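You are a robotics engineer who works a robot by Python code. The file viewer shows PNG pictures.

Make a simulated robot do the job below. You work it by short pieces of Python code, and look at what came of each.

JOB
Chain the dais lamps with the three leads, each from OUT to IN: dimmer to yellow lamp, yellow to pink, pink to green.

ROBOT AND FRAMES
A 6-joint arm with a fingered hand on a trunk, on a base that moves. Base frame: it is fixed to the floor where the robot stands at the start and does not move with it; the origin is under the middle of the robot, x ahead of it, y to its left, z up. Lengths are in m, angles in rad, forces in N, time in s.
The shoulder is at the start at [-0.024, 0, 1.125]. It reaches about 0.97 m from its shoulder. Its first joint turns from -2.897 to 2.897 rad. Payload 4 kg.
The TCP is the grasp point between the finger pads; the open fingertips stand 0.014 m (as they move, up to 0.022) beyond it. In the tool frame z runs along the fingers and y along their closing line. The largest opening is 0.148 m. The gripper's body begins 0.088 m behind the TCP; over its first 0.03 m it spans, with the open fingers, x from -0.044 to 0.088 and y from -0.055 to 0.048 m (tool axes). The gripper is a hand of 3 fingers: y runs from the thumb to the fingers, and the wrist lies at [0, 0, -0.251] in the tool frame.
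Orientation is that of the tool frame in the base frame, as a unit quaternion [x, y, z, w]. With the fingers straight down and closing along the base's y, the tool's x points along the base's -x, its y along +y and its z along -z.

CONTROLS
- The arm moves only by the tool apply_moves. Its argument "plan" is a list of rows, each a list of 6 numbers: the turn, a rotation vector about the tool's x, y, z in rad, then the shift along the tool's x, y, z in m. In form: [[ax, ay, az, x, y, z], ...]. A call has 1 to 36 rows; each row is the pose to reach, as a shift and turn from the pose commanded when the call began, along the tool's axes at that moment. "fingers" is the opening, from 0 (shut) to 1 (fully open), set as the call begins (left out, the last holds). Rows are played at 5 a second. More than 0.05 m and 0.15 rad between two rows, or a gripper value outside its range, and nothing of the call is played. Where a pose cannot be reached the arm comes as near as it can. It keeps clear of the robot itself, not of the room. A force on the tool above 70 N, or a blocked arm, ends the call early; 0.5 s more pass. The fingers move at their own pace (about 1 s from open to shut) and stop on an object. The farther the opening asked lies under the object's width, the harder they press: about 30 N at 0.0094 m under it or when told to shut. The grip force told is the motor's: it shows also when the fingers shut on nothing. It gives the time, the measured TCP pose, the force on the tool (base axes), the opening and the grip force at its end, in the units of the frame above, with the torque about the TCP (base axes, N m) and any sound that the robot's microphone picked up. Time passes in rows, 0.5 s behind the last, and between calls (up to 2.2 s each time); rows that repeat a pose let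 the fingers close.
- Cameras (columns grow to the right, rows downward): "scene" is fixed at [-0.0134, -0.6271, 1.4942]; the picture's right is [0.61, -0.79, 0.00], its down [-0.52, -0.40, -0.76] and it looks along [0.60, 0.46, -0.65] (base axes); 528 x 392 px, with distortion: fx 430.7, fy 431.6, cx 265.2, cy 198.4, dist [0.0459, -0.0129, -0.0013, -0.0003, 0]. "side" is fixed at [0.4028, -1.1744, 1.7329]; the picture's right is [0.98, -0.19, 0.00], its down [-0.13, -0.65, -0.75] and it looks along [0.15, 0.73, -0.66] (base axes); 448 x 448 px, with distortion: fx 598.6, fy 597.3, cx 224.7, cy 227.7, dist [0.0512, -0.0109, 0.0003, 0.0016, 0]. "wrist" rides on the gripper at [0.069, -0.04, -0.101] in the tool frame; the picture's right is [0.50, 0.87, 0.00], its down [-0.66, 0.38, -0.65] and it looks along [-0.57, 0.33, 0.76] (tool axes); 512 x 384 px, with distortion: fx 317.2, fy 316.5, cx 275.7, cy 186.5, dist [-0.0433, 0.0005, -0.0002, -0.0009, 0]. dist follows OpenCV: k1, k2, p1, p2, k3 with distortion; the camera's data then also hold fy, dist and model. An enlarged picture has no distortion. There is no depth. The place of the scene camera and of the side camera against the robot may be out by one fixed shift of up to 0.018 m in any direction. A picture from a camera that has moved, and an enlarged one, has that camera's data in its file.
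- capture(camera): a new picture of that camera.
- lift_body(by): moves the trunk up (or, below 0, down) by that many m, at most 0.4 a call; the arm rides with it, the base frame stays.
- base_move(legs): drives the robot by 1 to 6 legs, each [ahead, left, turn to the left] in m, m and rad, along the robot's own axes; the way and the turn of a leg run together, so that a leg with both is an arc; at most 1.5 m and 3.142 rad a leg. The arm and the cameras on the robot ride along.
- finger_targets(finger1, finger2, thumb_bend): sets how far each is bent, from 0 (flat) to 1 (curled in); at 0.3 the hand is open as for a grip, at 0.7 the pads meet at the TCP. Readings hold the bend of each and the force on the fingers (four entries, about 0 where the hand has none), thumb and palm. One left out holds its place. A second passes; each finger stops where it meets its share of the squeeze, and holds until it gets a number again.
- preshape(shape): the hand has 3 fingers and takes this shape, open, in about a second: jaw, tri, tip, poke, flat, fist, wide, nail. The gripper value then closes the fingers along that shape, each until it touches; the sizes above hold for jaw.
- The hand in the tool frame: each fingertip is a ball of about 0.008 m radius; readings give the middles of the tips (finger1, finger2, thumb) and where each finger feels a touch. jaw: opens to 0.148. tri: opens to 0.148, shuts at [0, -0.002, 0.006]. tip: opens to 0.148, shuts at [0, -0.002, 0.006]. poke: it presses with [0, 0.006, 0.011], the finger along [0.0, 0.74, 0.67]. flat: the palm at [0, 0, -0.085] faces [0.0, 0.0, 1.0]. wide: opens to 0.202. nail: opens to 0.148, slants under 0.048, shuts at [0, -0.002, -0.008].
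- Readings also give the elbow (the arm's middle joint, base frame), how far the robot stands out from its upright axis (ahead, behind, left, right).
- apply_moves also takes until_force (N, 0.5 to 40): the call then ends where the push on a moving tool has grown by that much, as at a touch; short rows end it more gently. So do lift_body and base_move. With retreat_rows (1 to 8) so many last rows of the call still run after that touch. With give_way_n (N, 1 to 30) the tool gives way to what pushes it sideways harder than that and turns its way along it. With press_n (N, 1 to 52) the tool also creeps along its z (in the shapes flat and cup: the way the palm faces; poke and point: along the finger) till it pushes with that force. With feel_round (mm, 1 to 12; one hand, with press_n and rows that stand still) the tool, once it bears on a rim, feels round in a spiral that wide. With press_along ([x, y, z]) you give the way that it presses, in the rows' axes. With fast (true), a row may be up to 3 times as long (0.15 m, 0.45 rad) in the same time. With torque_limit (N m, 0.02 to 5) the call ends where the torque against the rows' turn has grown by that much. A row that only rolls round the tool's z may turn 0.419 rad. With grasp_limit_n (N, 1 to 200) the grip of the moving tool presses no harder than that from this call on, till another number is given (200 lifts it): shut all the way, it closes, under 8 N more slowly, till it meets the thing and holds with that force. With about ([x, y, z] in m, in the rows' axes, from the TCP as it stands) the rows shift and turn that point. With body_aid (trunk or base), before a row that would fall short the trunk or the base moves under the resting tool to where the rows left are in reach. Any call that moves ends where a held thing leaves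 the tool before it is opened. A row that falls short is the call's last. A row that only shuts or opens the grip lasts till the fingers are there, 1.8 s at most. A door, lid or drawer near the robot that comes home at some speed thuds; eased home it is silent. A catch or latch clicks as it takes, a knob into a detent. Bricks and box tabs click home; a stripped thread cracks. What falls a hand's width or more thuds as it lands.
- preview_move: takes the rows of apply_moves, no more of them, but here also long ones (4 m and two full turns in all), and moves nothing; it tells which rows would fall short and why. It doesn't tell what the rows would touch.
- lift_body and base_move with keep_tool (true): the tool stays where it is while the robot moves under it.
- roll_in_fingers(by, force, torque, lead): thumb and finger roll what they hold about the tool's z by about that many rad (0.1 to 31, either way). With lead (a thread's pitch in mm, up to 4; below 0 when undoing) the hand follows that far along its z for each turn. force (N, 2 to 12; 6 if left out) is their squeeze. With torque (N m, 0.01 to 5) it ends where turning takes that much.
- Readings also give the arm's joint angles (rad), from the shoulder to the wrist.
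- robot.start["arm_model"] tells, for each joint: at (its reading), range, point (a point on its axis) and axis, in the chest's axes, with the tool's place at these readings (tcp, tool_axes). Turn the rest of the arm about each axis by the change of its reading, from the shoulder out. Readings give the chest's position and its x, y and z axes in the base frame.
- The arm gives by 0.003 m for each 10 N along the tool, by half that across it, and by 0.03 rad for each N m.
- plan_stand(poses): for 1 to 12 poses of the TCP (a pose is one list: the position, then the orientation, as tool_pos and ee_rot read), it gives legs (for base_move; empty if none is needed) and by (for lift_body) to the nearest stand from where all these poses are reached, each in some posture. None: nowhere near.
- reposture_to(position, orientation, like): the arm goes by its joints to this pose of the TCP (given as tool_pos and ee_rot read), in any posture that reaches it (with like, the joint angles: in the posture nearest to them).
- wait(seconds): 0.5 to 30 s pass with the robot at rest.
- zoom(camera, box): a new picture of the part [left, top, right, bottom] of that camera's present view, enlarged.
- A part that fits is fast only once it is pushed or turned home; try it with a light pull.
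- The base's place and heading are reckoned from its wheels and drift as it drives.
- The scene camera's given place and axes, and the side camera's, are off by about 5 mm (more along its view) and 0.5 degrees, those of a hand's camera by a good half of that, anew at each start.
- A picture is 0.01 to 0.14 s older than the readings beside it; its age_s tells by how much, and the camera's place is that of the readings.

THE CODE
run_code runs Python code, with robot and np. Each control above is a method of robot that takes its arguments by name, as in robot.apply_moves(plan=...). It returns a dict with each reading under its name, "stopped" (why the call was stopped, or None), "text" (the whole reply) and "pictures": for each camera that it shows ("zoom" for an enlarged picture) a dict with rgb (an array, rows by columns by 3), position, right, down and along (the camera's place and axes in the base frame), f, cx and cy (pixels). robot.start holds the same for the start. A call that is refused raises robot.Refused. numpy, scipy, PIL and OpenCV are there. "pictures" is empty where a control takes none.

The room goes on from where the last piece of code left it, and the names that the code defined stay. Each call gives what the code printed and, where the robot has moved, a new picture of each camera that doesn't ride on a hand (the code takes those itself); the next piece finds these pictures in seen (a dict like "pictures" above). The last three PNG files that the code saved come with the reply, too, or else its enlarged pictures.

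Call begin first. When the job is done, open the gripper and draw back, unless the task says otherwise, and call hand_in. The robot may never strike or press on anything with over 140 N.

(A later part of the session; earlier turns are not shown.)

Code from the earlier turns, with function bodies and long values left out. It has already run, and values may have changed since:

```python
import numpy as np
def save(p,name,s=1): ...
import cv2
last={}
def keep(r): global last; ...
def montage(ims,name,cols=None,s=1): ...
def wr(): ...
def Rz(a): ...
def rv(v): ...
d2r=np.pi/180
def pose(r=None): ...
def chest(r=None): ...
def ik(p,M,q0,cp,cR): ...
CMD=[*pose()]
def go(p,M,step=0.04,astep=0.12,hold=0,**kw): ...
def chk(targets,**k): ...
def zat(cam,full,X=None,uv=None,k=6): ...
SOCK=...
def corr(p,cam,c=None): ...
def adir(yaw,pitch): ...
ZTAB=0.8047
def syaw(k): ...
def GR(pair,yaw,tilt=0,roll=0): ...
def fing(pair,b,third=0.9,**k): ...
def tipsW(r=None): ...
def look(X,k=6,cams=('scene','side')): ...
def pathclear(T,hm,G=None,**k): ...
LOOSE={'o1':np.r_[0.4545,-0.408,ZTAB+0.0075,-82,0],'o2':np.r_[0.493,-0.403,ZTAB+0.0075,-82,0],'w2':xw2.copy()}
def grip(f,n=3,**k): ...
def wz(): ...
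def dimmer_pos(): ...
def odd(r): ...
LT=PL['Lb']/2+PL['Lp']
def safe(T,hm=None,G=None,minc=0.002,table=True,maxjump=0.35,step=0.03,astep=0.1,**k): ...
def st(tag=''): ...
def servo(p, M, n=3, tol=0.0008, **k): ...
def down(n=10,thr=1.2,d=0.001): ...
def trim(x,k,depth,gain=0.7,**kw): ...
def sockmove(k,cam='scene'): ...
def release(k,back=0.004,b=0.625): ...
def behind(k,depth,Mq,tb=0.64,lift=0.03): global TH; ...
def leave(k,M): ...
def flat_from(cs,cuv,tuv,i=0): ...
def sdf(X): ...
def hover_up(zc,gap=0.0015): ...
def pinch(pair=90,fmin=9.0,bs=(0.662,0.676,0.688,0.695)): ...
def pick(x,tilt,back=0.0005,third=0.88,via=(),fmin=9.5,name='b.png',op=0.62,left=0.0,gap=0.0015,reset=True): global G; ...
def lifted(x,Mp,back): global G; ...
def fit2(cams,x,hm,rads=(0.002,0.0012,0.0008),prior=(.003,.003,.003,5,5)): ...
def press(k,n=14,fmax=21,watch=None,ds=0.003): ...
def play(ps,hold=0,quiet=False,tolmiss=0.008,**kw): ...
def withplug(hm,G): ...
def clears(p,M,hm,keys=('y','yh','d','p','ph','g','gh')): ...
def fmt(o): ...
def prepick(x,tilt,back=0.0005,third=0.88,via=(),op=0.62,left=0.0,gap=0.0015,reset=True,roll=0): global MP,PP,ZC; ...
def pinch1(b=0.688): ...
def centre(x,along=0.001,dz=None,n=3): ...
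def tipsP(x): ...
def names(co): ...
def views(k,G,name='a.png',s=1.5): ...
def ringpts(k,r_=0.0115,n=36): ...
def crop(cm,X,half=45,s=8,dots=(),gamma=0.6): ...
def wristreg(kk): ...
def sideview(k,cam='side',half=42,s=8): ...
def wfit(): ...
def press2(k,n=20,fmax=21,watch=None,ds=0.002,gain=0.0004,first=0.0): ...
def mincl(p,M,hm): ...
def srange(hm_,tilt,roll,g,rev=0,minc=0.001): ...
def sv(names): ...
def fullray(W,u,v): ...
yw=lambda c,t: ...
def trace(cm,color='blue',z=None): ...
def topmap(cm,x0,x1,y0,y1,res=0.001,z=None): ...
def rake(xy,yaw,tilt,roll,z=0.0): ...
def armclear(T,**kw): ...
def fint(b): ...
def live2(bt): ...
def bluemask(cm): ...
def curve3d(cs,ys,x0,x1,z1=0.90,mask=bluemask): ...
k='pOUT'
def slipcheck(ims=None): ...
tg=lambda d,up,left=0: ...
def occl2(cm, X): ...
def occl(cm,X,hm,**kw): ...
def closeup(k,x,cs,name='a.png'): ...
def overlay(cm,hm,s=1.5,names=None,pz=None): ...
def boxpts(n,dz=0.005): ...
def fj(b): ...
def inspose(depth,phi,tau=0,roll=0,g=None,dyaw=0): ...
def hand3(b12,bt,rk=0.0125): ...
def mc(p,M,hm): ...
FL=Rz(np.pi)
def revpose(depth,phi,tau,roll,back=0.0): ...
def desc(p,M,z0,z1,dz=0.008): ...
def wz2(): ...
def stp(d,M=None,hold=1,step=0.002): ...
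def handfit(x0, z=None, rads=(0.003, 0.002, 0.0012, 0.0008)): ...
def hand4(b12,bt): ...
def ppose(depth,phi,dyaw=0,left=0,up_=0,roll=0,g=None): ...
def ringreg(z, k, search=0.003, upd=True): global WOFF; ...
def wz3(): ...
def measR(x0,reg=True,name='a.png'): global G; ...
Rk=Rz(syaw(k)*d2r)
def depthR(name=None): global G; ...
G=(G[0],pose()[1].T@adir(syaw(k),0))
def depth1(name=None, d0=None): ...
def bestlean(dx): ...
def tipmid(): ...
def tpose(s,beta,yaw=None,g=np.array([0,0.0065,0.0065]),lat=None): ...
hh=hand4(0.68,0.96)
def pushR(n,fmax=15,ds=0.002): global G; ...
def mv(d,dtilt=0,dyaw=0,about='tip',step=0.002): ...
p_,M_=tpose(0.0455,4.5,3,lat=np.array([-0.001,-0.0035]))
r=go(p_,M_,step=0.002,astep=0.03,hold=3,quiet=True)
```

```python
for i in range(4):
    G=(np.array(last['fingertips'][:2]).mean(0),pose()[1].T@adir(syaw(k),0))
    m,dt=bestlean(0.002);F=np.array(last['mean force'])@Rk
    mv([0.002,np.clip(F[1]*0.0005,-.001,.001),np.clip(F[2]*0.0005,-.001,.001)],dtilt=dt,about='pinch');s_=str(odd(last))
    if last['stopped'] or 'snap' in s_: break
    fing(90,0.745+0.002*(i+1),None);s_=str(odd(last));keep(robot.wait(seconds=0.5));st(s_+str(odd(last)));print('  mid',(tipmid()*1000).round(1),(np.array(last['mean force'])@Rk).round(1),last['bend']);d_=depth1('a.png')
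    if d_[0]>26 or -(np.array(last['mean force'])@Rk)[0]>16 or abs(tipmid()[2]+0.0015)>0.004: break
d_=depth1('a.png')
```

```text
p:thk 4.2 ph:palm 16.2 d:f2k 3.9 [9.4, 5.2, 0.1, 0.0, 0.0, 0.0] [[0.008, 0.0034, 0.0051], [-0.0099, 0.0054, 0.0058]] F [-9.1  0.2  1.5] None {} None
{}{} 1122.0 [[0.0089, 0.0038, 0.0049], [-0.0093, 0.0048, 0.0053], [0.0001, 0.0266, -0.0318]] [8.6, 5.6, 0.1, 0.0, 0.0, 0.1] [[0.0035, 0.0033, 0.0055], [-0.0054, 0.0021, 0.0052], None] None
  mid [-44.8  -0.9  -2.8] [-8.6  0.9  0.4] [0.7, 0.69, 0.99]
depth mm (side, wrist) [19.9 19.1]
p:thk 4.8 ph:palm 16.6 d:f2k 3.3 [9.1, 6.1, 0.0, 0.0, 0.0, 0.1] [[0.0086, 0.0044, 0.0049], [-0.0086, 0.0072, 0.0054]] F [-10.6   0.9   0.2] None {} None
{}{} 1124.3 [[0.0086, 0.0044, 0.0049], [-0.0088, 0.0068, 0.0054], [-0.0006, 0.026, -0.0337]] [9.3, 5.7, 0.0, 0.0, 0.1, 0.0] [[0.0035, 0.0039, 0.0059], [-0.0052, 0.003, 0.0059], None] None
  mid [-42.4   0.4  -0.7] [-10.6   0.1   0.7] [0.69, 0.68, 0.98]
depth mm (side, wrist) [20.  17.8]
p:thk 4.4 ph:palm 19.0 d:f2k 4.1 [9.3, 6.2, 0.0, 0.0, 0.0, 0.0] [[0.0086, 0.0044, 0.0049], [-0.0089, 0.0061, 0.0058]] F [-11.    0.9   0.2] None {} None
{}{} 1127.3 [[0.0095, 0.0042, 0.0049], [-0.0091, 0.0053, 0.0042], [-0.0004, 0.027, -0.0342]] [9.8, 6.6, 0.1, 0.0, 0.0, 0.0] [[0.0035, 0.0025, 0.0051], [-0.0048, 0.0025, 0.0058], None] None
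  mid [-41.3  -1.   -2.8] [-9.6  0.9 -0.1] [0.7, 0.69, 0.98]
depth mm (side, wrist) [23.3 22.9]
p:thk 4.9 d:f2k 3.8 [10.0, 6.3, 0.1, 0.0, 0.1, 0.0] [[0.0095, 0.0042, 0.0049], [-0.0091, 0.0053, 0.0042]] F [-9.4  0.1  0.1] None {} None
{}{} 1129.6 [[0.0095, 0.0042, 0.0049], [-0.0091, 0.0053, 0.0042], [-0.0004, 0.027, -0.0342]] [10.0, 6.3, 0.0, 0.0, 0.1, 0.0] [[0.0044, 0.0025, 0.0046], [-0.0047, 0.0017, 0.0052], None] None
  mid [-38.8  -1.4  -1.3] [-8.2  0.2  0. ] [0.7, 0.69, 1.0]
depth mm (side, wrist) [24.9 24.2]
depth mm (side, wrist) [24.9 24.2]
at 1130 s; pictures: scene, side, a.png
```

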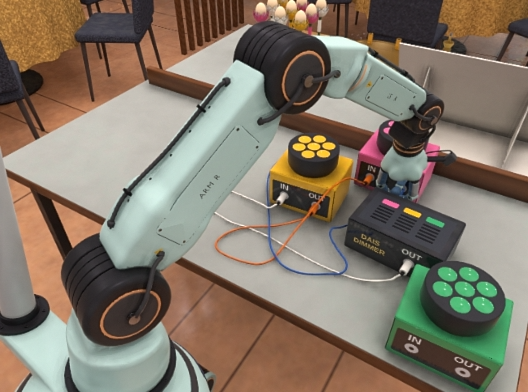

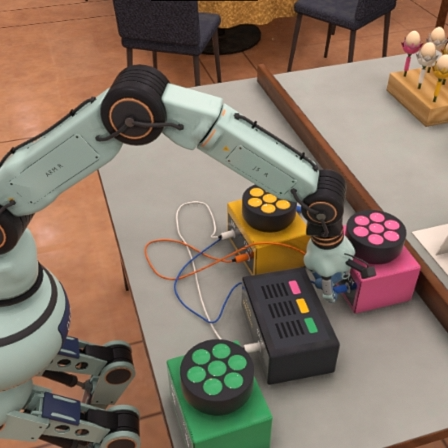

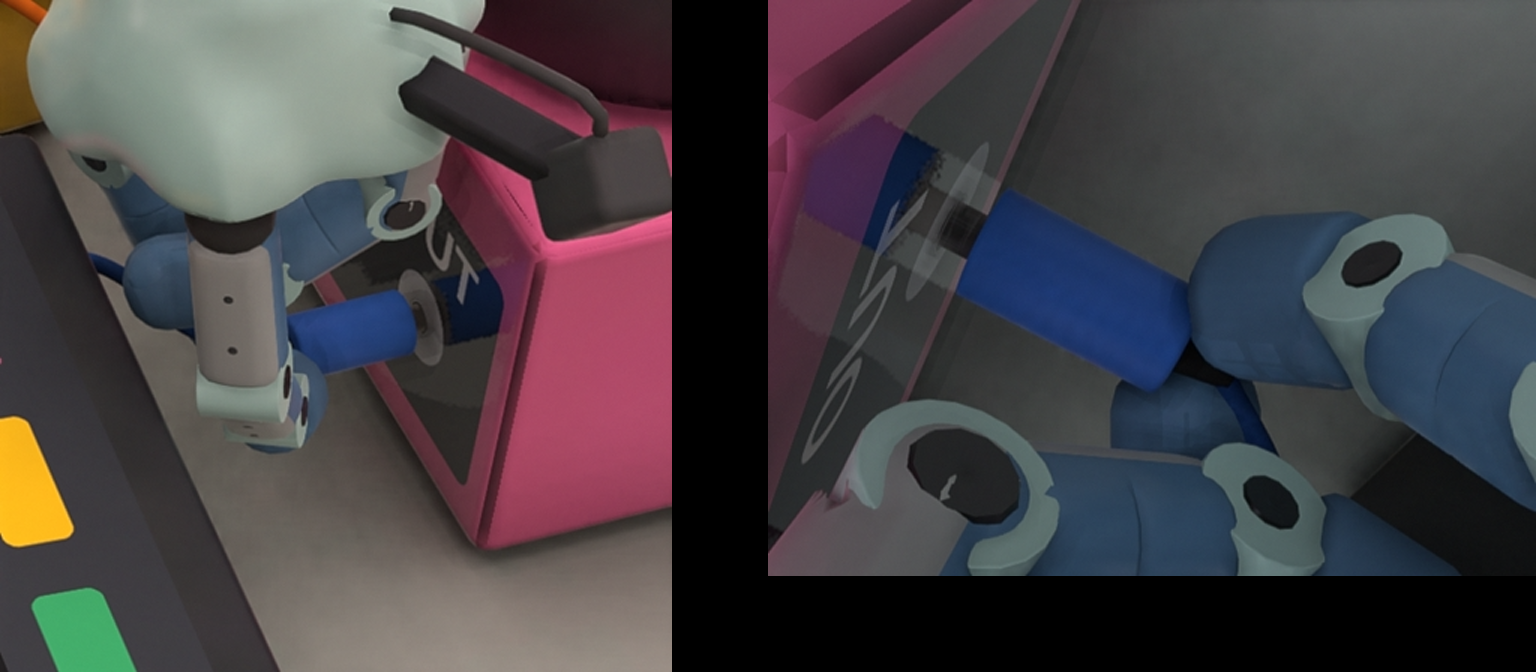

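```python
for i in range(6):
    G=(np.array(last['fingertips'][:2]).mean(0),pose()[1].T@adir(syaw(k),0))
    m,dt=bestlean(0.002);F=np.array(last['mean force'])@Rk
    mv([0.002,np.clip(F[1]*0.0005,-.001,.001),np.clip(F[2]*0.0005,-.001,.001)],dtilt=dt,about='pinch');s_=str(odd(last))
    print('  mid',(tipmid()*1000).round(1));d_=depth1('a.png')
    if last['stopped'] or 'snap' in s_: break
    if -(np.array(last['mean force'])@Rk)[0]>15 or abs(tipmid()[2]+0.0015)>0.004: break
```

```text
p:thk 5.3 d:f2k 4.1 [10.3, 7.0, 0.0, 0.1, 0.0, 0.0] [[0.0095, 0.0042, 0.0049], [-0.0091, 0.0053, 0.0042]] F [-8.9  0.5  0.2] None {} None
  mid [-37.7  -0.9  -1.3]
depth mm (side, wrist) [24.9 25.2]
p:thk 5.1 d:f2k 4.4 [10.5, 6.8, 0.0, 0.1, 0.0, 0.1] [[0.0095, 0.0042, 0.0049], [-0.0091, 0.0053, 0.0042]] F [-9.1  0.1 -0. ] None {'heard': 'snap'} None
  mid [-35.1  -0.6  -0.6]
depth mm (side, wrist) [24.9 26.8]
at 1132 s; pictures: scene, side, a.png
```

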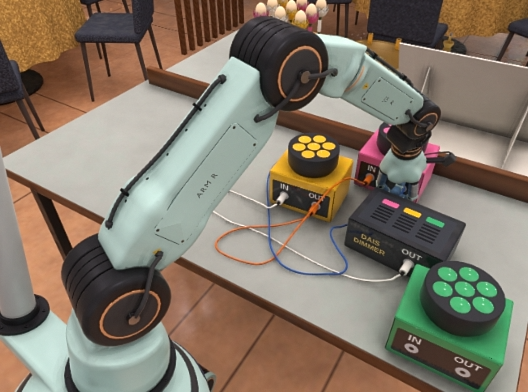

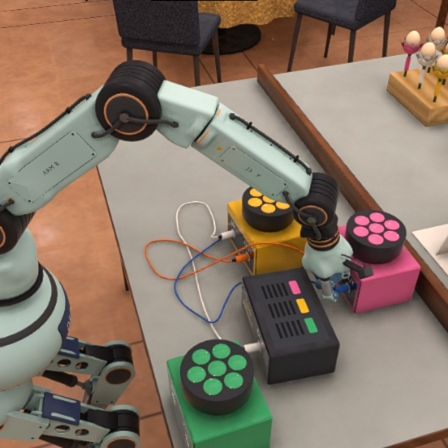

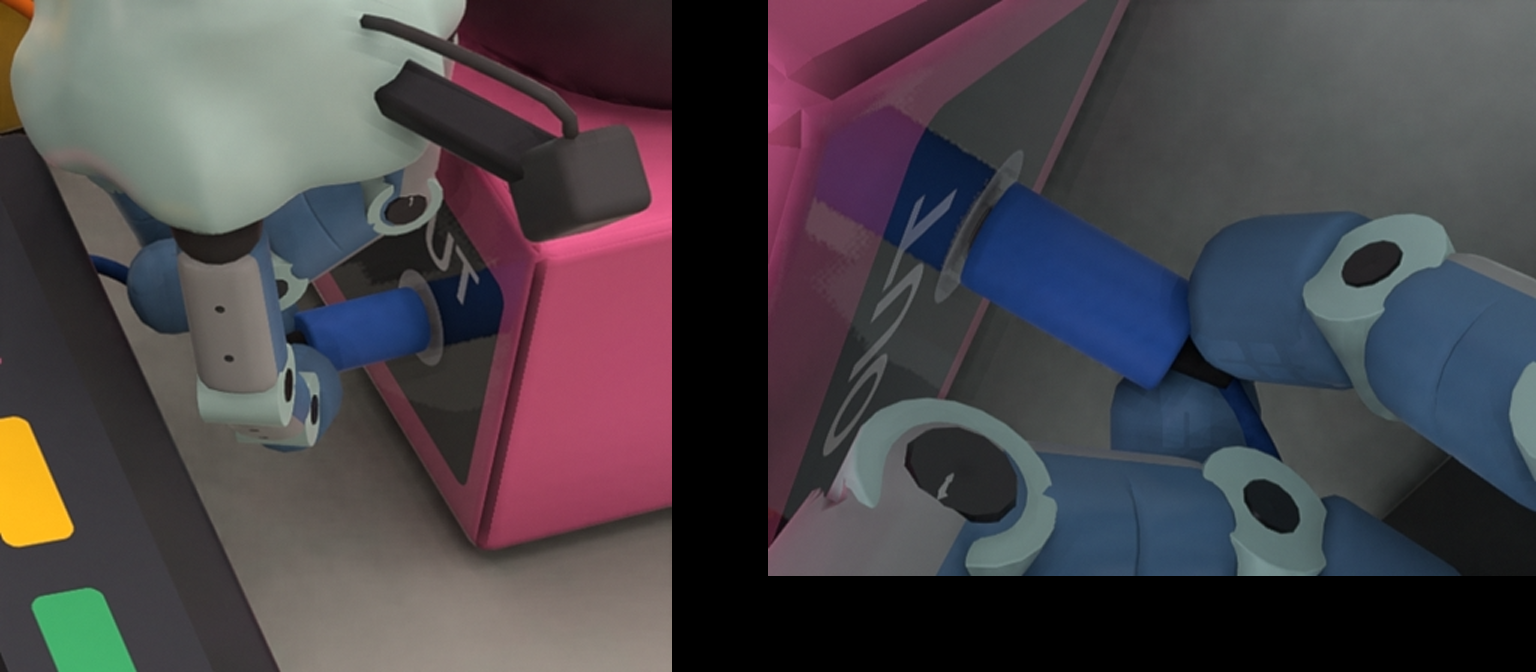

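```python
for i in range(3):
    G=(np.array(last['fingertips'][:2]).mean(0),pose()[1].T@adir(syaw(k),0))
    m,dt=bestlean(0.0015);F=np.array(last['mean force'])@Rk
    mv([0.0015,np.clip(F[1]*0.0005,-.001,.001),np.clip(F[2]*0.0005,-.001,.001)],dtilt=dt,about='pinch')
    print('  mid',(tipmid()*1000).round(1))
    if last['stopped'] or -(np.array(last['mean force'])@Rk)[0]>12.5: break
d_=depth1('a.png');sockmove('pIN');
```

```text
p:thk 5.5 d:f2k 4.7 [10.7, 7.3, 0.0, 0.0, 0.1, 0.0] [[0.0095, 0.0042, 0.0049], [-0.0091, 0.0053, 0.0042]] F [-8.9  0.  -0.2] None {} None
  mid [-34.2  -0.8  -1.3]
p:thk 5.1 d:f2k 5.1 [12.2, 8.1, 0.1, 0.0, 0.1, 0.1] [[0.009, 0.0048, 0.0052], [-0.0092, 0.006, 0.0049]] F [-11.2  -0.1  -0.1] None {} None
  mid [-34.1  -0.1  -2.2]
p:thk 5.5 d:f2p 4.7 [12.4, 9.3, 0.1, 0.1, 0.1, 0.0] [[0.009, 0.0048, 0.0052], [-0.0092, 0.006, 0.0049]] F [-12.4   0.2  -0. ] None {} None
  mid [-32.9  -0.4  -0.9]
depth mm (side, wrist) [24.9 26.6]
pIN hidden
at 1135 s; pictures: scene, side, a.png
```

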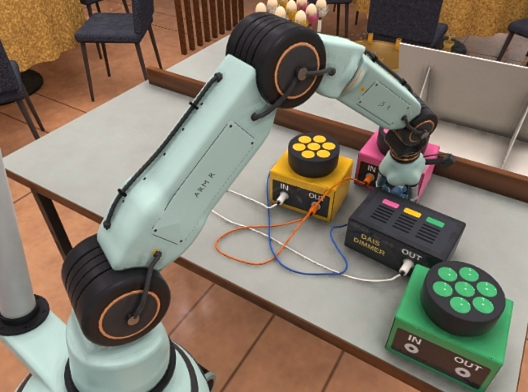

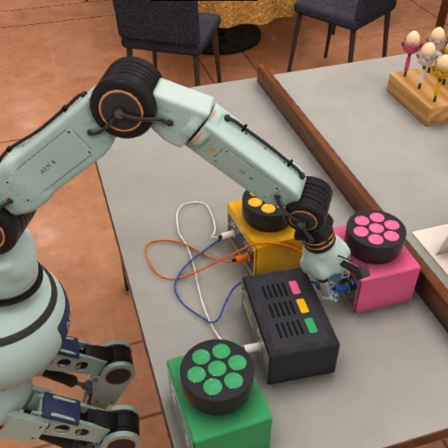

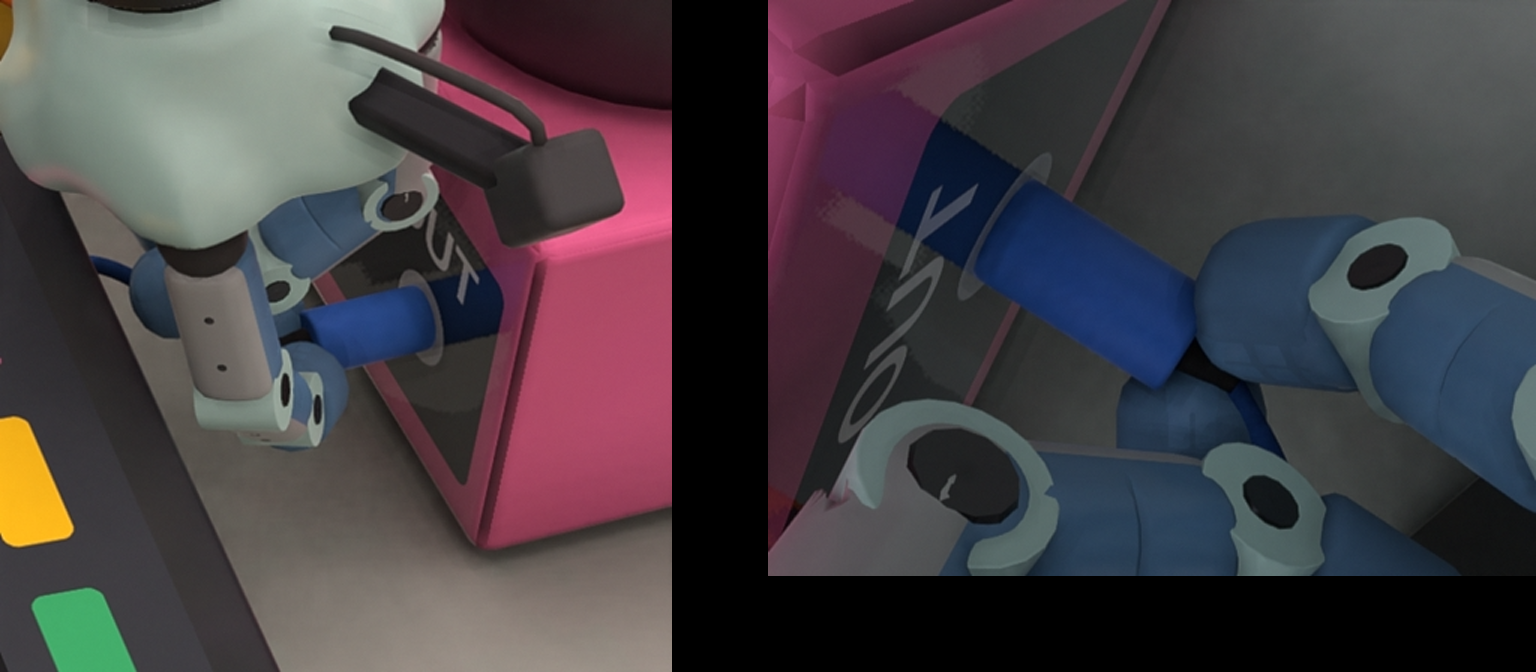

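```python
mv([-0.003,0,0],dtilt=-3,about='pinch')
fing(90,0.642,None);keep(robot.wait(seconds=0.5));st('open');CMD[:]=pose()
ho=hand4(0.642,0.96)
b0=np.degrees(np.arcsin(pose()[1][:,2]@adir(6,0)));print(b0,fmt(clears(*pose(),ho)))
LOOSE['bB']=np.r_[SOCK[k]-adir(6,0)*0.014,6,0]
T=[]
for dz in (0.008,0.018,0.03,0.045,0.065,0.09,0.12):
    best=max((mc(*tpose(s,b,3,lat=np.array([-0.0005,dz])),ho)[0]-0.15*abs(b-14)-0.1*abs(s-0.037)*1000,s,b) for s in np.arange(0.03,0.06,0.002) for b in range(6,24,2))
    T.append(tpose(best[1],best[2],3,lat=np.array([-0.0005,dz])));print(dz,best,fmt(mc(*T[-1],ho)[1]))
r=safe(T,ho,step=0.005,astep=0.03,minc=0.001,quiet=True);st()
dimmer_pos()
cs=look(SOCK[k]+[-0.015,0.03,0],4)
montage([cv2.resize(c['rgb'],None,fx=1.5,fy=1.5,interpolation=cv2.INTER_CUBIC) for c in cs],'a.png',2)
```

```text
p:thk 5.8 d:f2k 4.0 [10.3, 7.5, 0.0, 0.0, 0.0, 0.0] [[0.0093, 0.0046, 0.0051], [-0.0086, 0.0052, 0.0048]] F [-9.   0.5 -0. ] None {} None
open 1137.6 [[0.0159, 0.0098, 0.0062], [-0.0169, 0.0101, 0.0057], [-0.0004, 0.0257, -0.0313]] [0.0, 0.1, 0.0, 0.0, 0.0, 0.0] None None
16.512898382580747 p:thk 1.3 ph:thk 19.5 d:f2k 6.0
0.008 (np.float64(3.799999999999999), np.float64(0.038000000000000006), 14) p:thk 5.1 d:f2k 3.9
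0.018 (np.float64(8.9), np.float64(0.036000000000000004), 16) p:thk 9.5 d:thd 9.3
0.03 (np.float64(16.700000000000003), np.float64(0.036000000000000004), 14) p:thk 16.8 d:thd 17.0
0.045 (np.float64(19.900000000000002), np.float64(0.036000000000000004), 14) 
0.065 (np.float64(19.900000000000002), np.float64(0.036000000000000004), 14) 
0.09 (np.float64(19.900000000000002), np.float64(0.036000000000000004), 14) 
0.12 (np.float64(19.900000000000002), np.float64(0.036000000000000004), 14) 
chk err 0.0000 jump 0.03 min|j6| 0.72 [0.32 0.44 0.   1.27 0.17 1.02 2.71]
path clearance (np.float64(0.0025), 'thk', 'p', array([ 0.778, -0.415,  0.853]))
 1143.4 [[0.0159, 0.0098, 0.0062], [-0.0173, 0.0092, 0.0052], [-0.0004, 0.0257, -0.0313]] [0.0, 0.0, 0.0, 0.0, 0.0, 0.1] None None
dimmer tabs moved mm [array([-0.04, -0.  ]), array([-0.05,  0.02])]
at 1143 s; pictures: scene, side, a.png
```

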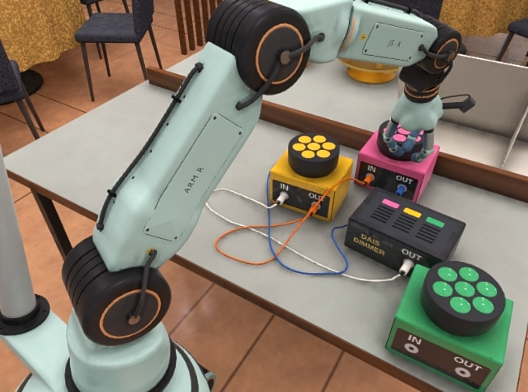

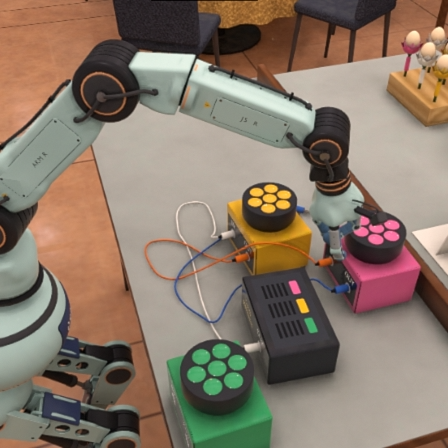

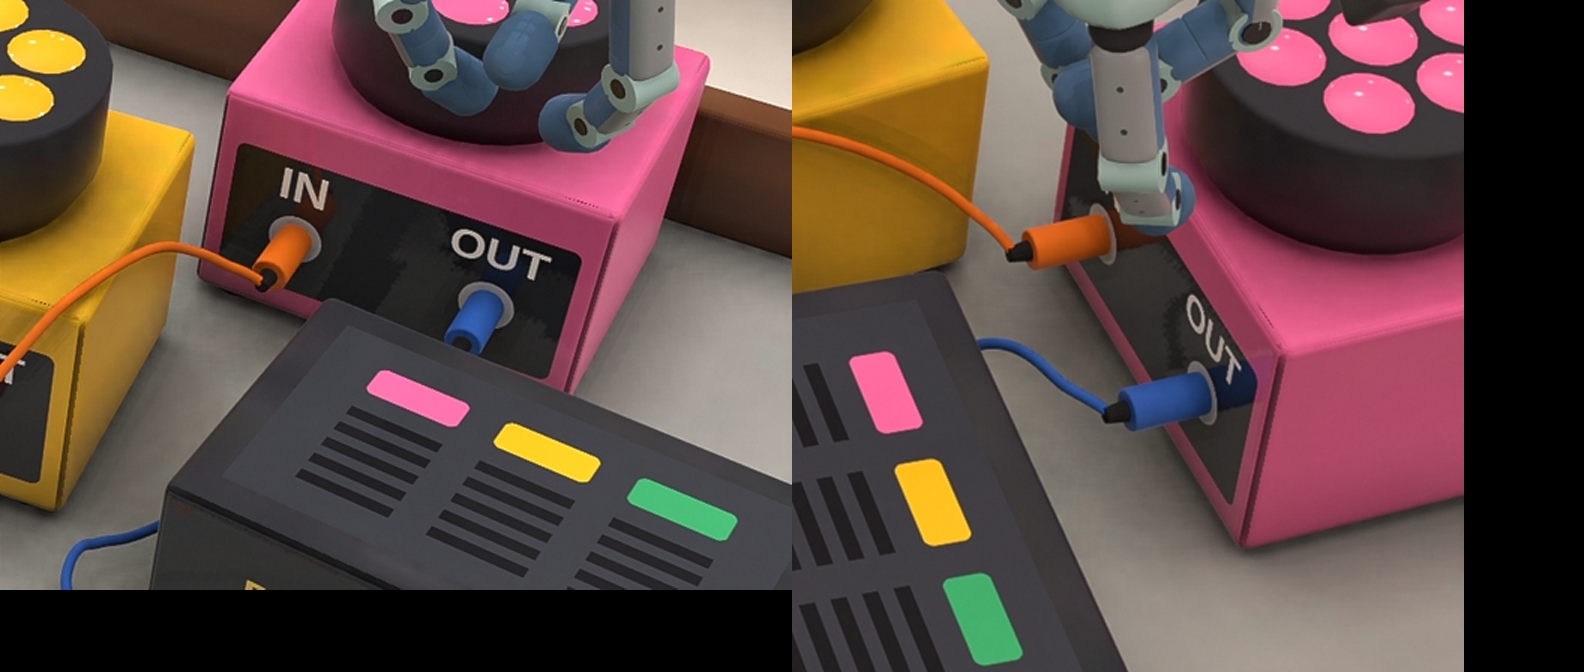

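```python
LOOSE.pop('bA',None)
up=np.array([0.74,-0.40,1.01]);M0=GR(90,3,5,0)
T=[(up,M0@FL)]+[(up,Rz(a*d2r)@M0@FL) for a in (60,120)]+[(up,M0),(np.array([0.74,-0.15,1.01]),GR(90,0,10,0))]
r=safe(T,ho,step=0.03,astep=0.13,hold=2,quiet=True);print(last['joint angles'])
W=corr(wr(),'wrist');sd=corr(robot.capture(camera='side')['pictures']['side'],'side')
zs=corr(zat('side',sd,np.array([0.62,-0.25,0.81]),k=2),'side')
save(topmap(zs,0.38,0.9,-0.6,0.0,res=0.0006),'b.png');save(W,'a.png',2)
```

```text
chk err 0.0000 jump 0.13 min|j6| 1.11 [-0.2   0.31  0.    1.36 -0.08  1.11  0.22]
path clearance (np.float64(0.0405), 'f1d', 'yh', array([ 0.74, -0.26,  1.01]))
[-0.19, 0.309, 0.0, 1.368, -0.072, 1.108, 0.218]
at 1152 s; pictures: scene, side, b.png, a.png
```

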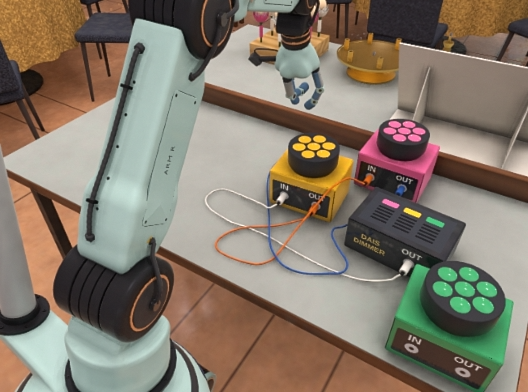

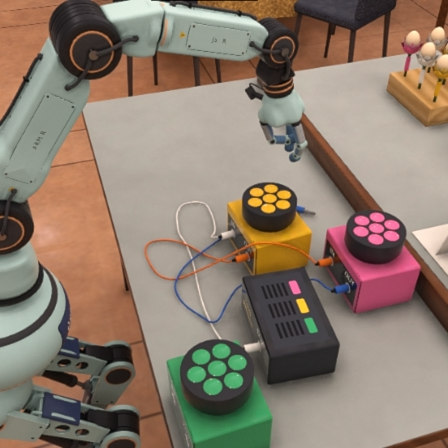

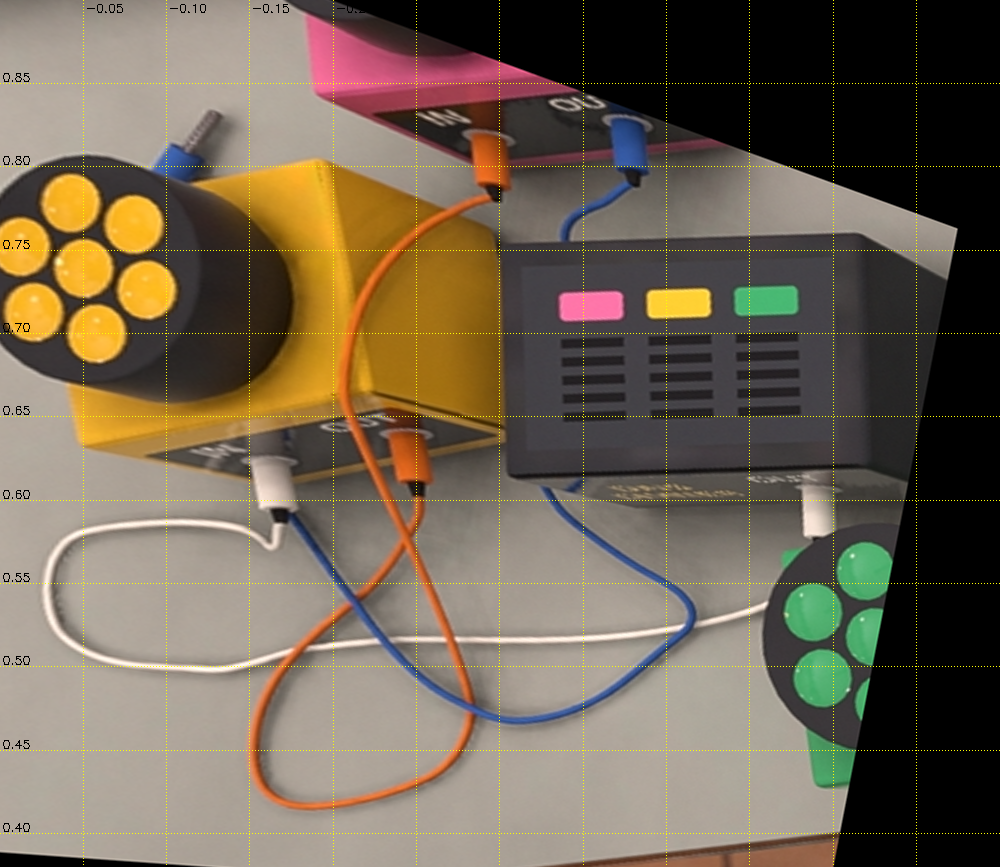

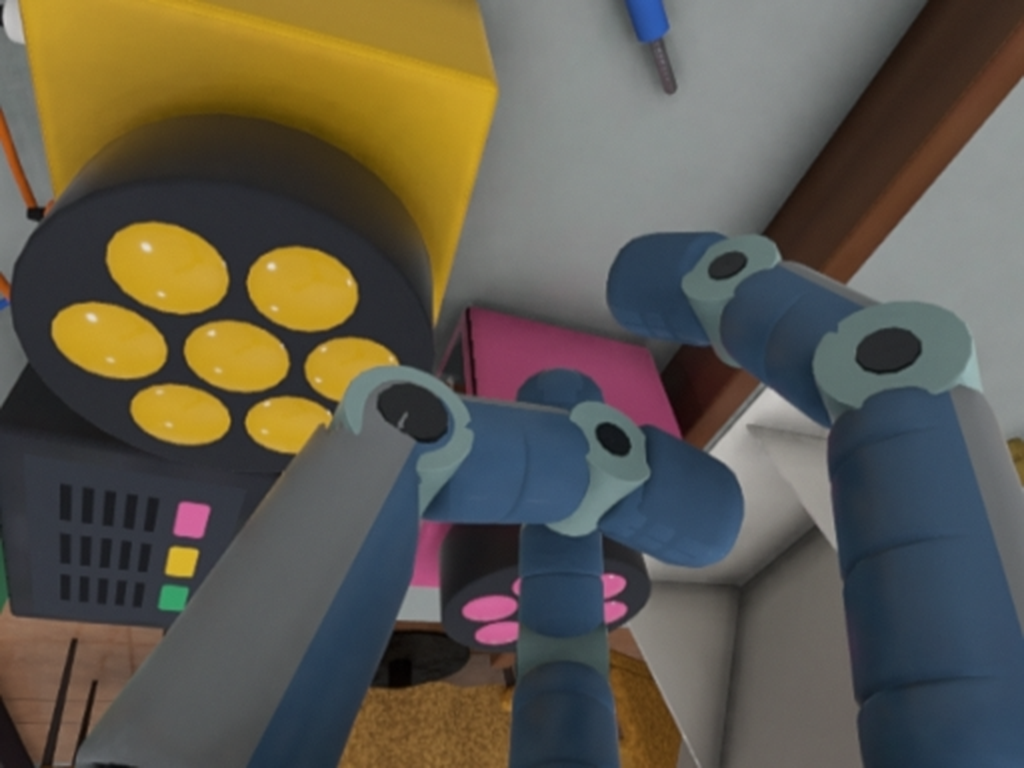

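```python
r=safe([(np.array([0.69,-0.02,1.0]),GR(90,0,15,0))],ho,step=0.03,hold=2,quiet=True);W1=corr(wr(),'wrist')
r=safe([(np.array([0.54,-0.03,0.97]),GR(90,0,15,0))],ho,step=0.03,hold=2,quiet=True);W2=corr(wr(),'wrist')
zw=corr(zat('wrist',W2,np.array([0.585,-0.19,0.825]),k=3),'wrist')
sc_=look([0.575,-0.2,0.825],4,('scene',))[0]
montage([cv2.resize(c['rgb'],None,fx=1.5,fy=1.5,interpolation=cv2.INTER_CUBIC) for c in (W1,W2,zw,sc_)],'a.png',2)
```

```text
chk err 0.0000 jump 0.08 min|j6| 0.97 [-0.49  0.26  0.    1.51 -0.26  0.97  0.6 ]
path clearance (np.float64(0.0532), 'f2d', 'yh', array([ 0.738, -0.145,  1.01 ]))
chk err 0.0000 jump 0.10 min|j6| 0.79 [-0.66 -0.03  0.    2.05 -0.39  0.79  0.89]
path clearance (np.float64(0.1276), 'f2m', 'yh', array([ 0.646, -0.023,  0.991]))
at 1156 s; pictures: scene, side, a.png
```

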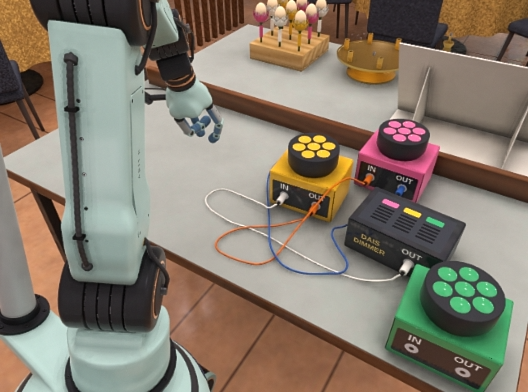

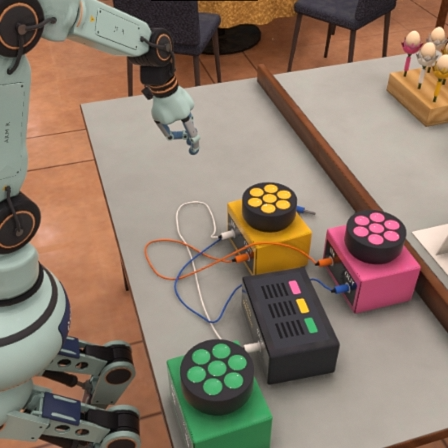

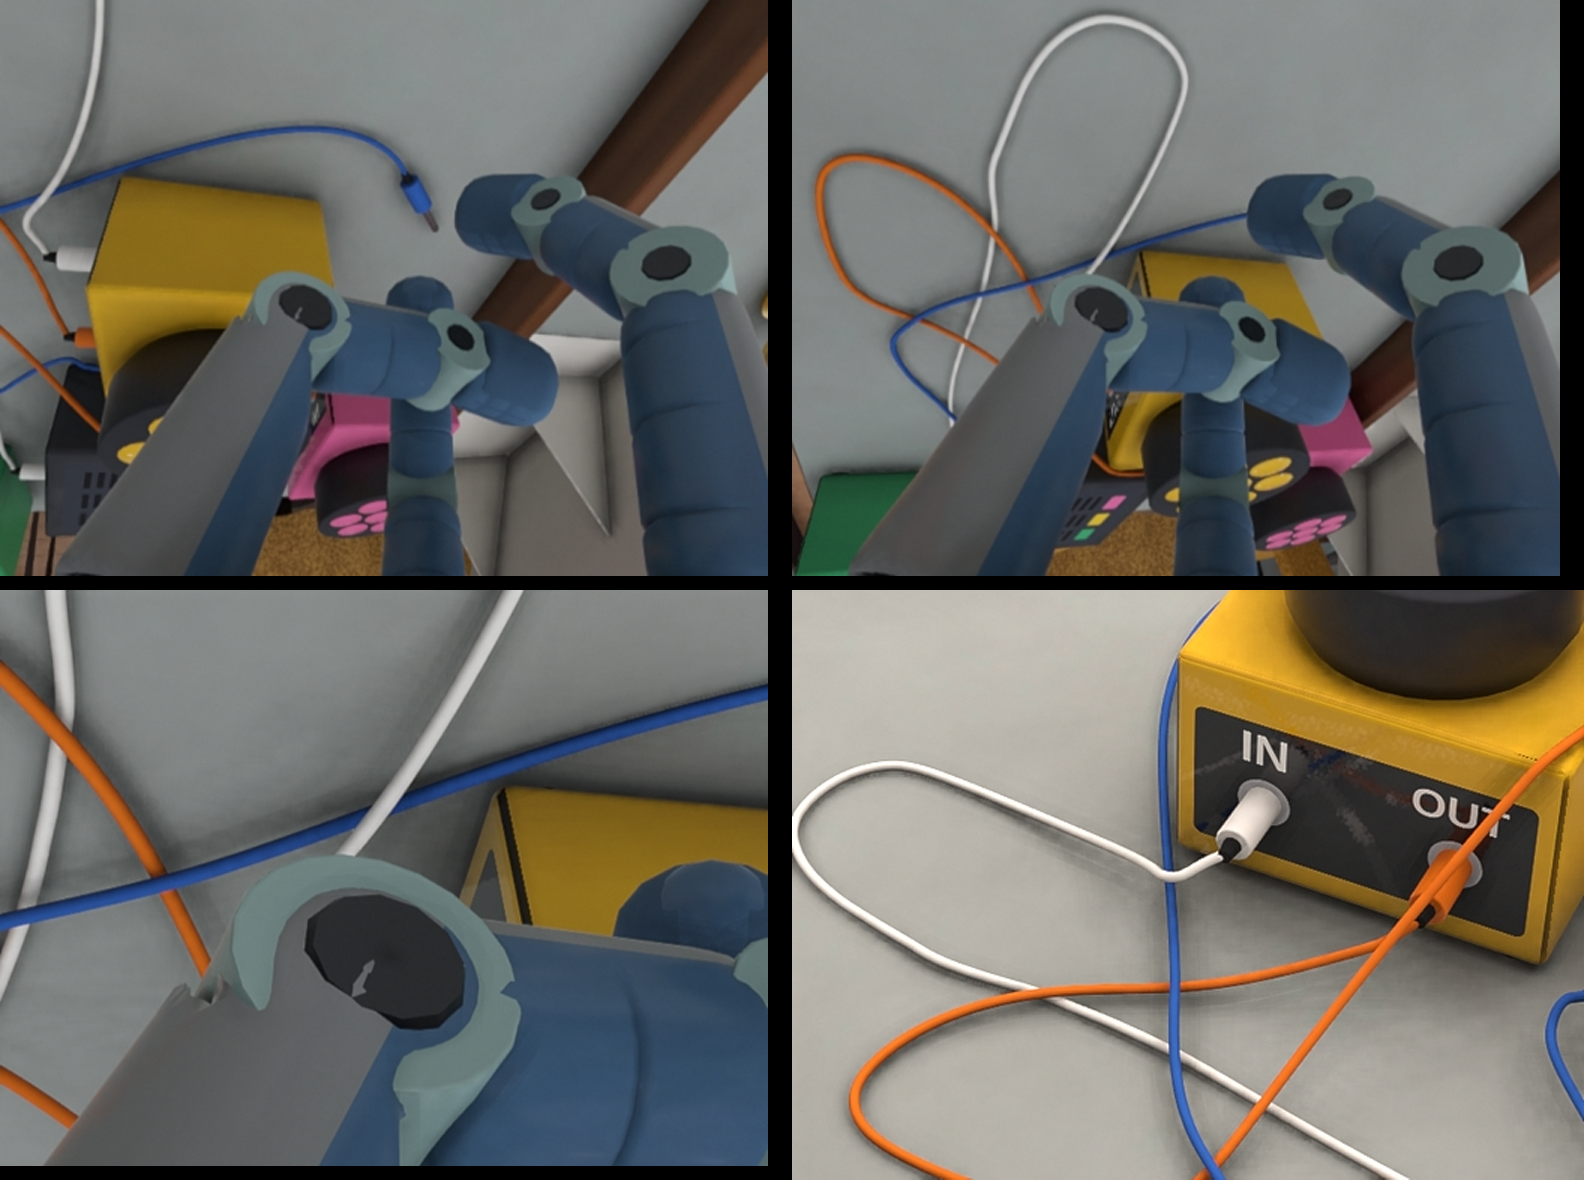

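```python
cs=look([0.51,-0.25,0.81],4)
cv_=curve3d(cs,np.arange(-0.18,-0.335,-0.01),0.44,0.60,z1=0.84);cv_[:,2]-=ZTAB;print(cv_.round(4))
def whitemask(c):
    hsv=cv2.cvtColor(c['rgb'],cv2.COLOR_RGB2HSV).astype(int);return (hsv[...,2]>205)&(hsv[...,1]<40)
cw=curve3d(look([0.58,-0.17,0.82],4),np.arange(-0.10,-0.215,-0.01),0.55,0.60,z1=0.86,mask=whitemask);cw[:,2]-=ZTAB;print(cw.round(4))
save(topmap(cs[0],0.42,0.60,-0.36,-0.16,res=0.00025,z=ZTAB+0.005),'a.png')
```

```text
[[ 0.587  -0.18    0.003   0.3131]
 [ 0.5775 -0.19    0.0075  0.6624]
 [ 0.565  -0.2     0.0085  0.6751]
 [ 0.553  -0.21    0.01    0.6907]
 [ 0.541  -0.22    0.0115  0.6207]
 [ 0.527  -0.23    0.011   0.7012]
 [ 0.514  -0.24    0.01    0.691 ]
 [ 0.503  -0.25    0.01    0.6789]
 [ 0.493  -0.26    0.009   0.7133]
 [ 0.4855 -0.27    0.0085  0.7292]
 [ 0.4795 -0.28    0.0085  0.747 ]
 [ 0.4745 -0.29    0.0075  0.7322]
 [ 0.47   -0.3     0.0075  0.739 ]
 [ 0.4675 -0.31    0.0075  0.7475]
 [ 0.468  -0.32    0.0055  0.7661]
 [ 0.47   -0.33    0.004   0.7734]]
[[ 0.5865 -0.1     0.005   0.5662]
 [ 0.5865 -0.11    0.006   0.5674]
 [ 0.586  -0.12    0.0075  0.5741]
 [ 0.585  -0.13    0.0095  0.5802]
 [ 0.584  -0.14    0.012   0.5611]
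 [ 0.582  -0.15    0.015   0.4819]
 [ 0.58   -0.16    0.018   0.4675]
 [ 0.5775 -0.17    0.021   0.4923]
 [ 0.574  -0.18    0.0255  0.4611]
 [ 0.5685 -0.19    0.03    0.4919]
 [ 0.5995 -0.2     0.037   0.8189]
 [ 0.596  -0.21    0.0475  0.9998]]
at 1156 s; pictures: a.png
```

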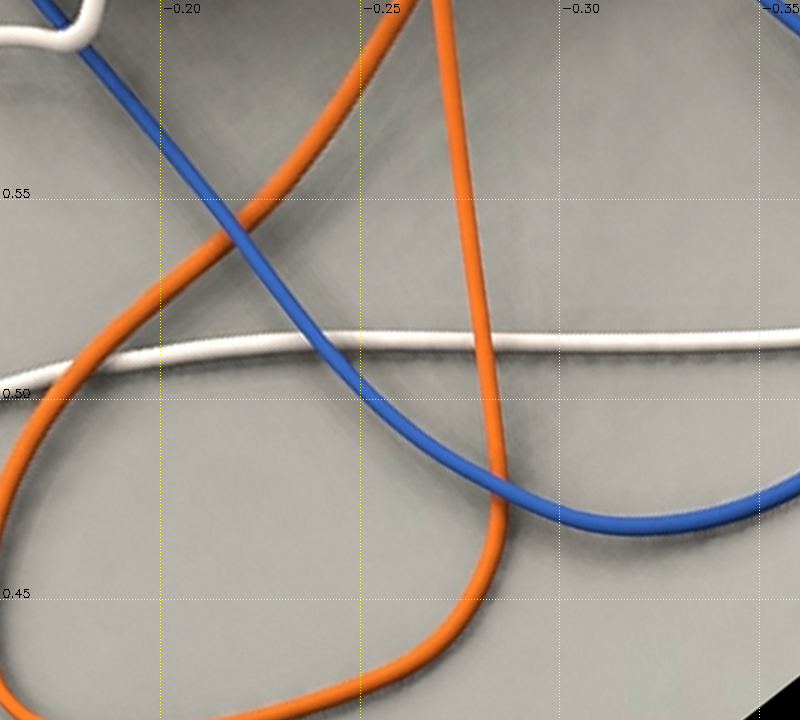

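```python
Mc_=GR(90,48,0,0);gc=np.array([0,0.004,0.0065]);pc_=np.array([0.4935,-0.259,ZTAB+0.0095])-Mc_@gc
hc=hand4(0.655,0.96)
PULL=[(pc_+[0,0,0.035],Mc_)]+[(np.r_[xy,0.85],Mc_) for xy in ((0.43,-0.32),(0.37,-0.39),(0.36,-0.47),(0.38,-0.52))]
T=[(np.r_[pc_[:2],0.96],Mc_),(pc_+[0,0,0.03],Mc_)]
chk(T+[(pc_,Mc_)]+PULL);pathclear(T+[(pc_,Mc_)]+PULL,hc,table=False)
for t_ in PULL:
    q,e=ik(*t_,np.array([0.0,0.3,0,2.1,0,0.6,-0.5]),*chest());print(q.round(2),e)
r=safe(T,hc,step=0.025,hold=2,quiet=True)
grip(0.23);fing(90,0.655,0.96);keep(robot.wait(seconds=0.5));st();CMD[:]=pose()
r=go(pc_+[0,0,0.015],Mc_,step=0.005,hold=2,quiet=True);servo(pc_+[0,0,0.015],Mc_)
cs=look(pc_,5)+[corr(wz(),'wrist'),corr(wr(),'wrist')]
montage([cv2.resize(c['rgb'],None,fx=1.5,fy=1.5,interpolation=cv2.INTER_CUBIC) for c in cs],'a.png',2)
```

```text
chk err 0.0025 jump 0.24 min|j6| 0.48 [ 0.92  0.12  0.    2.3   0.27  0.62 -1.96]
path clearance (np.float64(0.0178), 'f2k', 'g', array([ 0.38, -0.52,  0.85]))
[ 0.04  0.02  0.    2.34  0.02  0.59 -0.89] 1.2351221885236867e-10
[ 0.27 -0.08  0.    2.5   0.1   0.54 -1.19] 1.9046318142614214e-09
[ 0.62 -0.1   0.    2.57  0.22  0.54 -1.64] 0.002516790540936416
[ 0.87  0.01  0.    2.45  0.28  0.57 -1.93] 3.6231107016158795e-15
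[ 0.92  0.12  0.    2.3   0.27  0.62 -1.96] 9.393856861074576e-09
chk err 0.0000 jump 0.19 min|j6| 0.58 [ 0.04  0.03  0.    2.34  0.02  0.58 -0.89]
path clearance (np.float64(0.0303), 'f1d', 'table', array([ 0.491, -0.262,  0.847]))
 1161.9 [[0.0149, 0.0096, 0.0064], [-0.0143, 0.0092, 0.0061], [0.0002, 0.0254, -0.0355]] [0.0, 0.0, 0.0, 0.0, 0.0, 0.1] None None
servo err [-1.5235 -0.9274  0.2   ]
at 1165 s; pictures: scene, side, a.png
```

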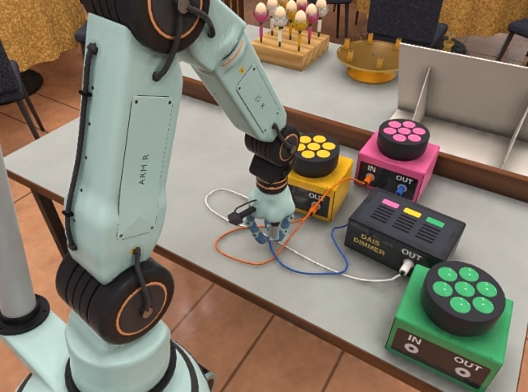

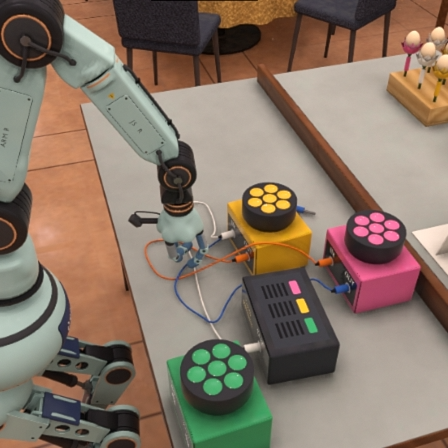

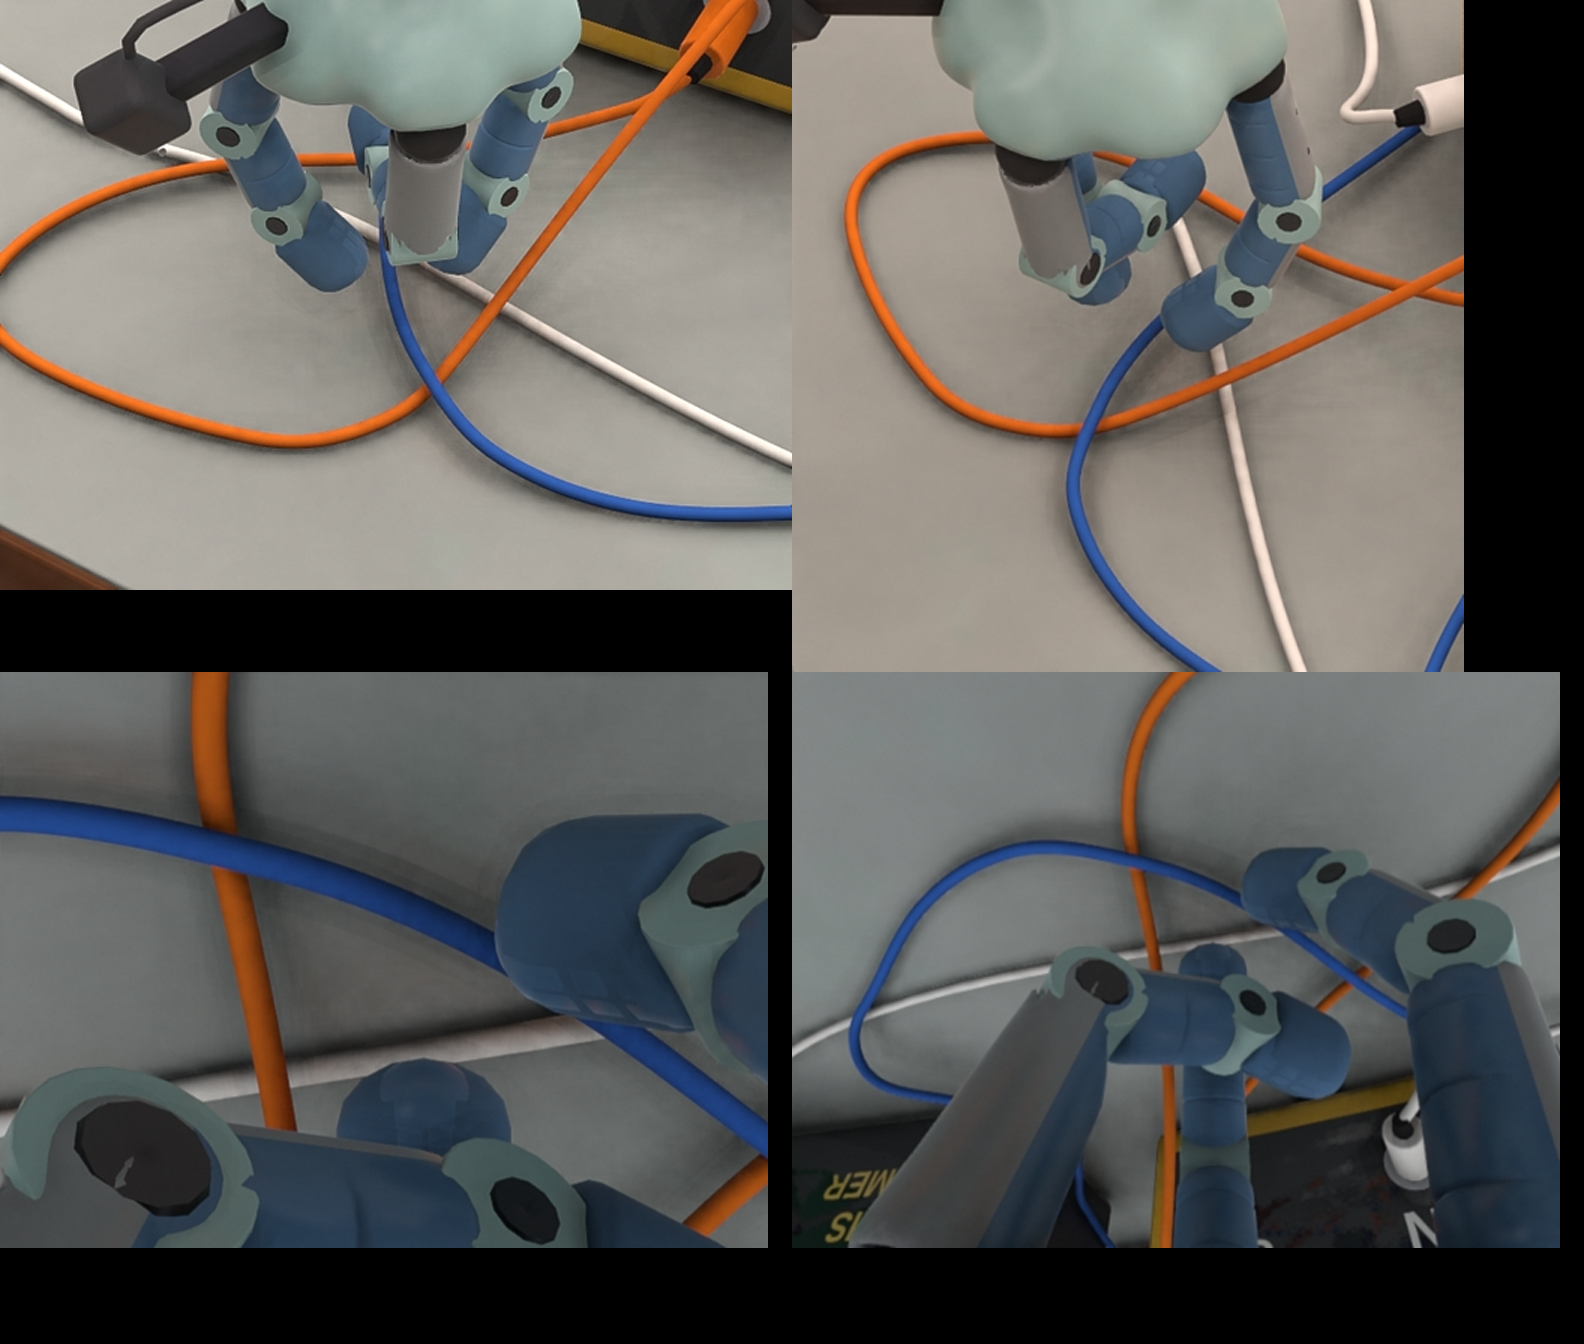

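```python
pc2=pc_-adir(48,0)*0.002
r=go(pc2+[0,0,0.003],Mc_,step=0.003,hold=3,quiet=True);st();down(n=7,thr=0.9);ZC=tipsW()[:2,2].min();hover_up(ZC,0.001);print(tipsW()[:2])
fing(90,0.74,None);keep(robot.wait(seconds=1));st('pinched');z0=corr(wz(),'wrist')
r=go(CMD[0]+[0,0,0.03],Mc_,step=0.004,hold=2,quiet=True);st();print(last['mean force'])
cs=look(pc_,5)+[z0,corr(wz(),'wrist')]
montage([cv2.resize(c['rgb'],None,fx=1.5,fy=1.5,interpolation=cv2.INTER_CUBIC) for c in cs],'a.png',2)
```

```text
1167.1 [[0.0149, 0.0096, 0.0064], [-0.0143, 0.0092, 0.0061], [-0.0002, 0.0261, -0.0309]] [0.0, 0.0, 0.0, 0.0, 0.1, 0.0] None None
down 4 [0.8084 0.8099] [0.7, -0.49, 2.84] [0.1, 4.2] [None, [-0.0129, 0.0066, 0.0153], None]
raised [0.0012 0.0009] [0.2, 0.1]
[[ 0.4833 -0.245   0.8096]
 [ 0.5065 -0.2665  0.8093]]
pinched 1174.3 [[0.0079, 0.001, 0.0038], [-0.0079, 0.0022, 0.0044], [-0.0002, 0.0261, -0.0324]] [0.0, 0.0, 0.1, 0.0, 0.1, 0.1] None None
 1176.7 [[0.0079, 0.001, 0.0038], [-0.0079, 0.0022, 0.0044], [-0.0001, 0.0256, -0.032]] [0.0, 0.1, 0.1, 0.1, 0.0, 0.1] None None
[-0.06, -0.1, 0.07]
at 1177 s; pictures: scene, side, a.png
```

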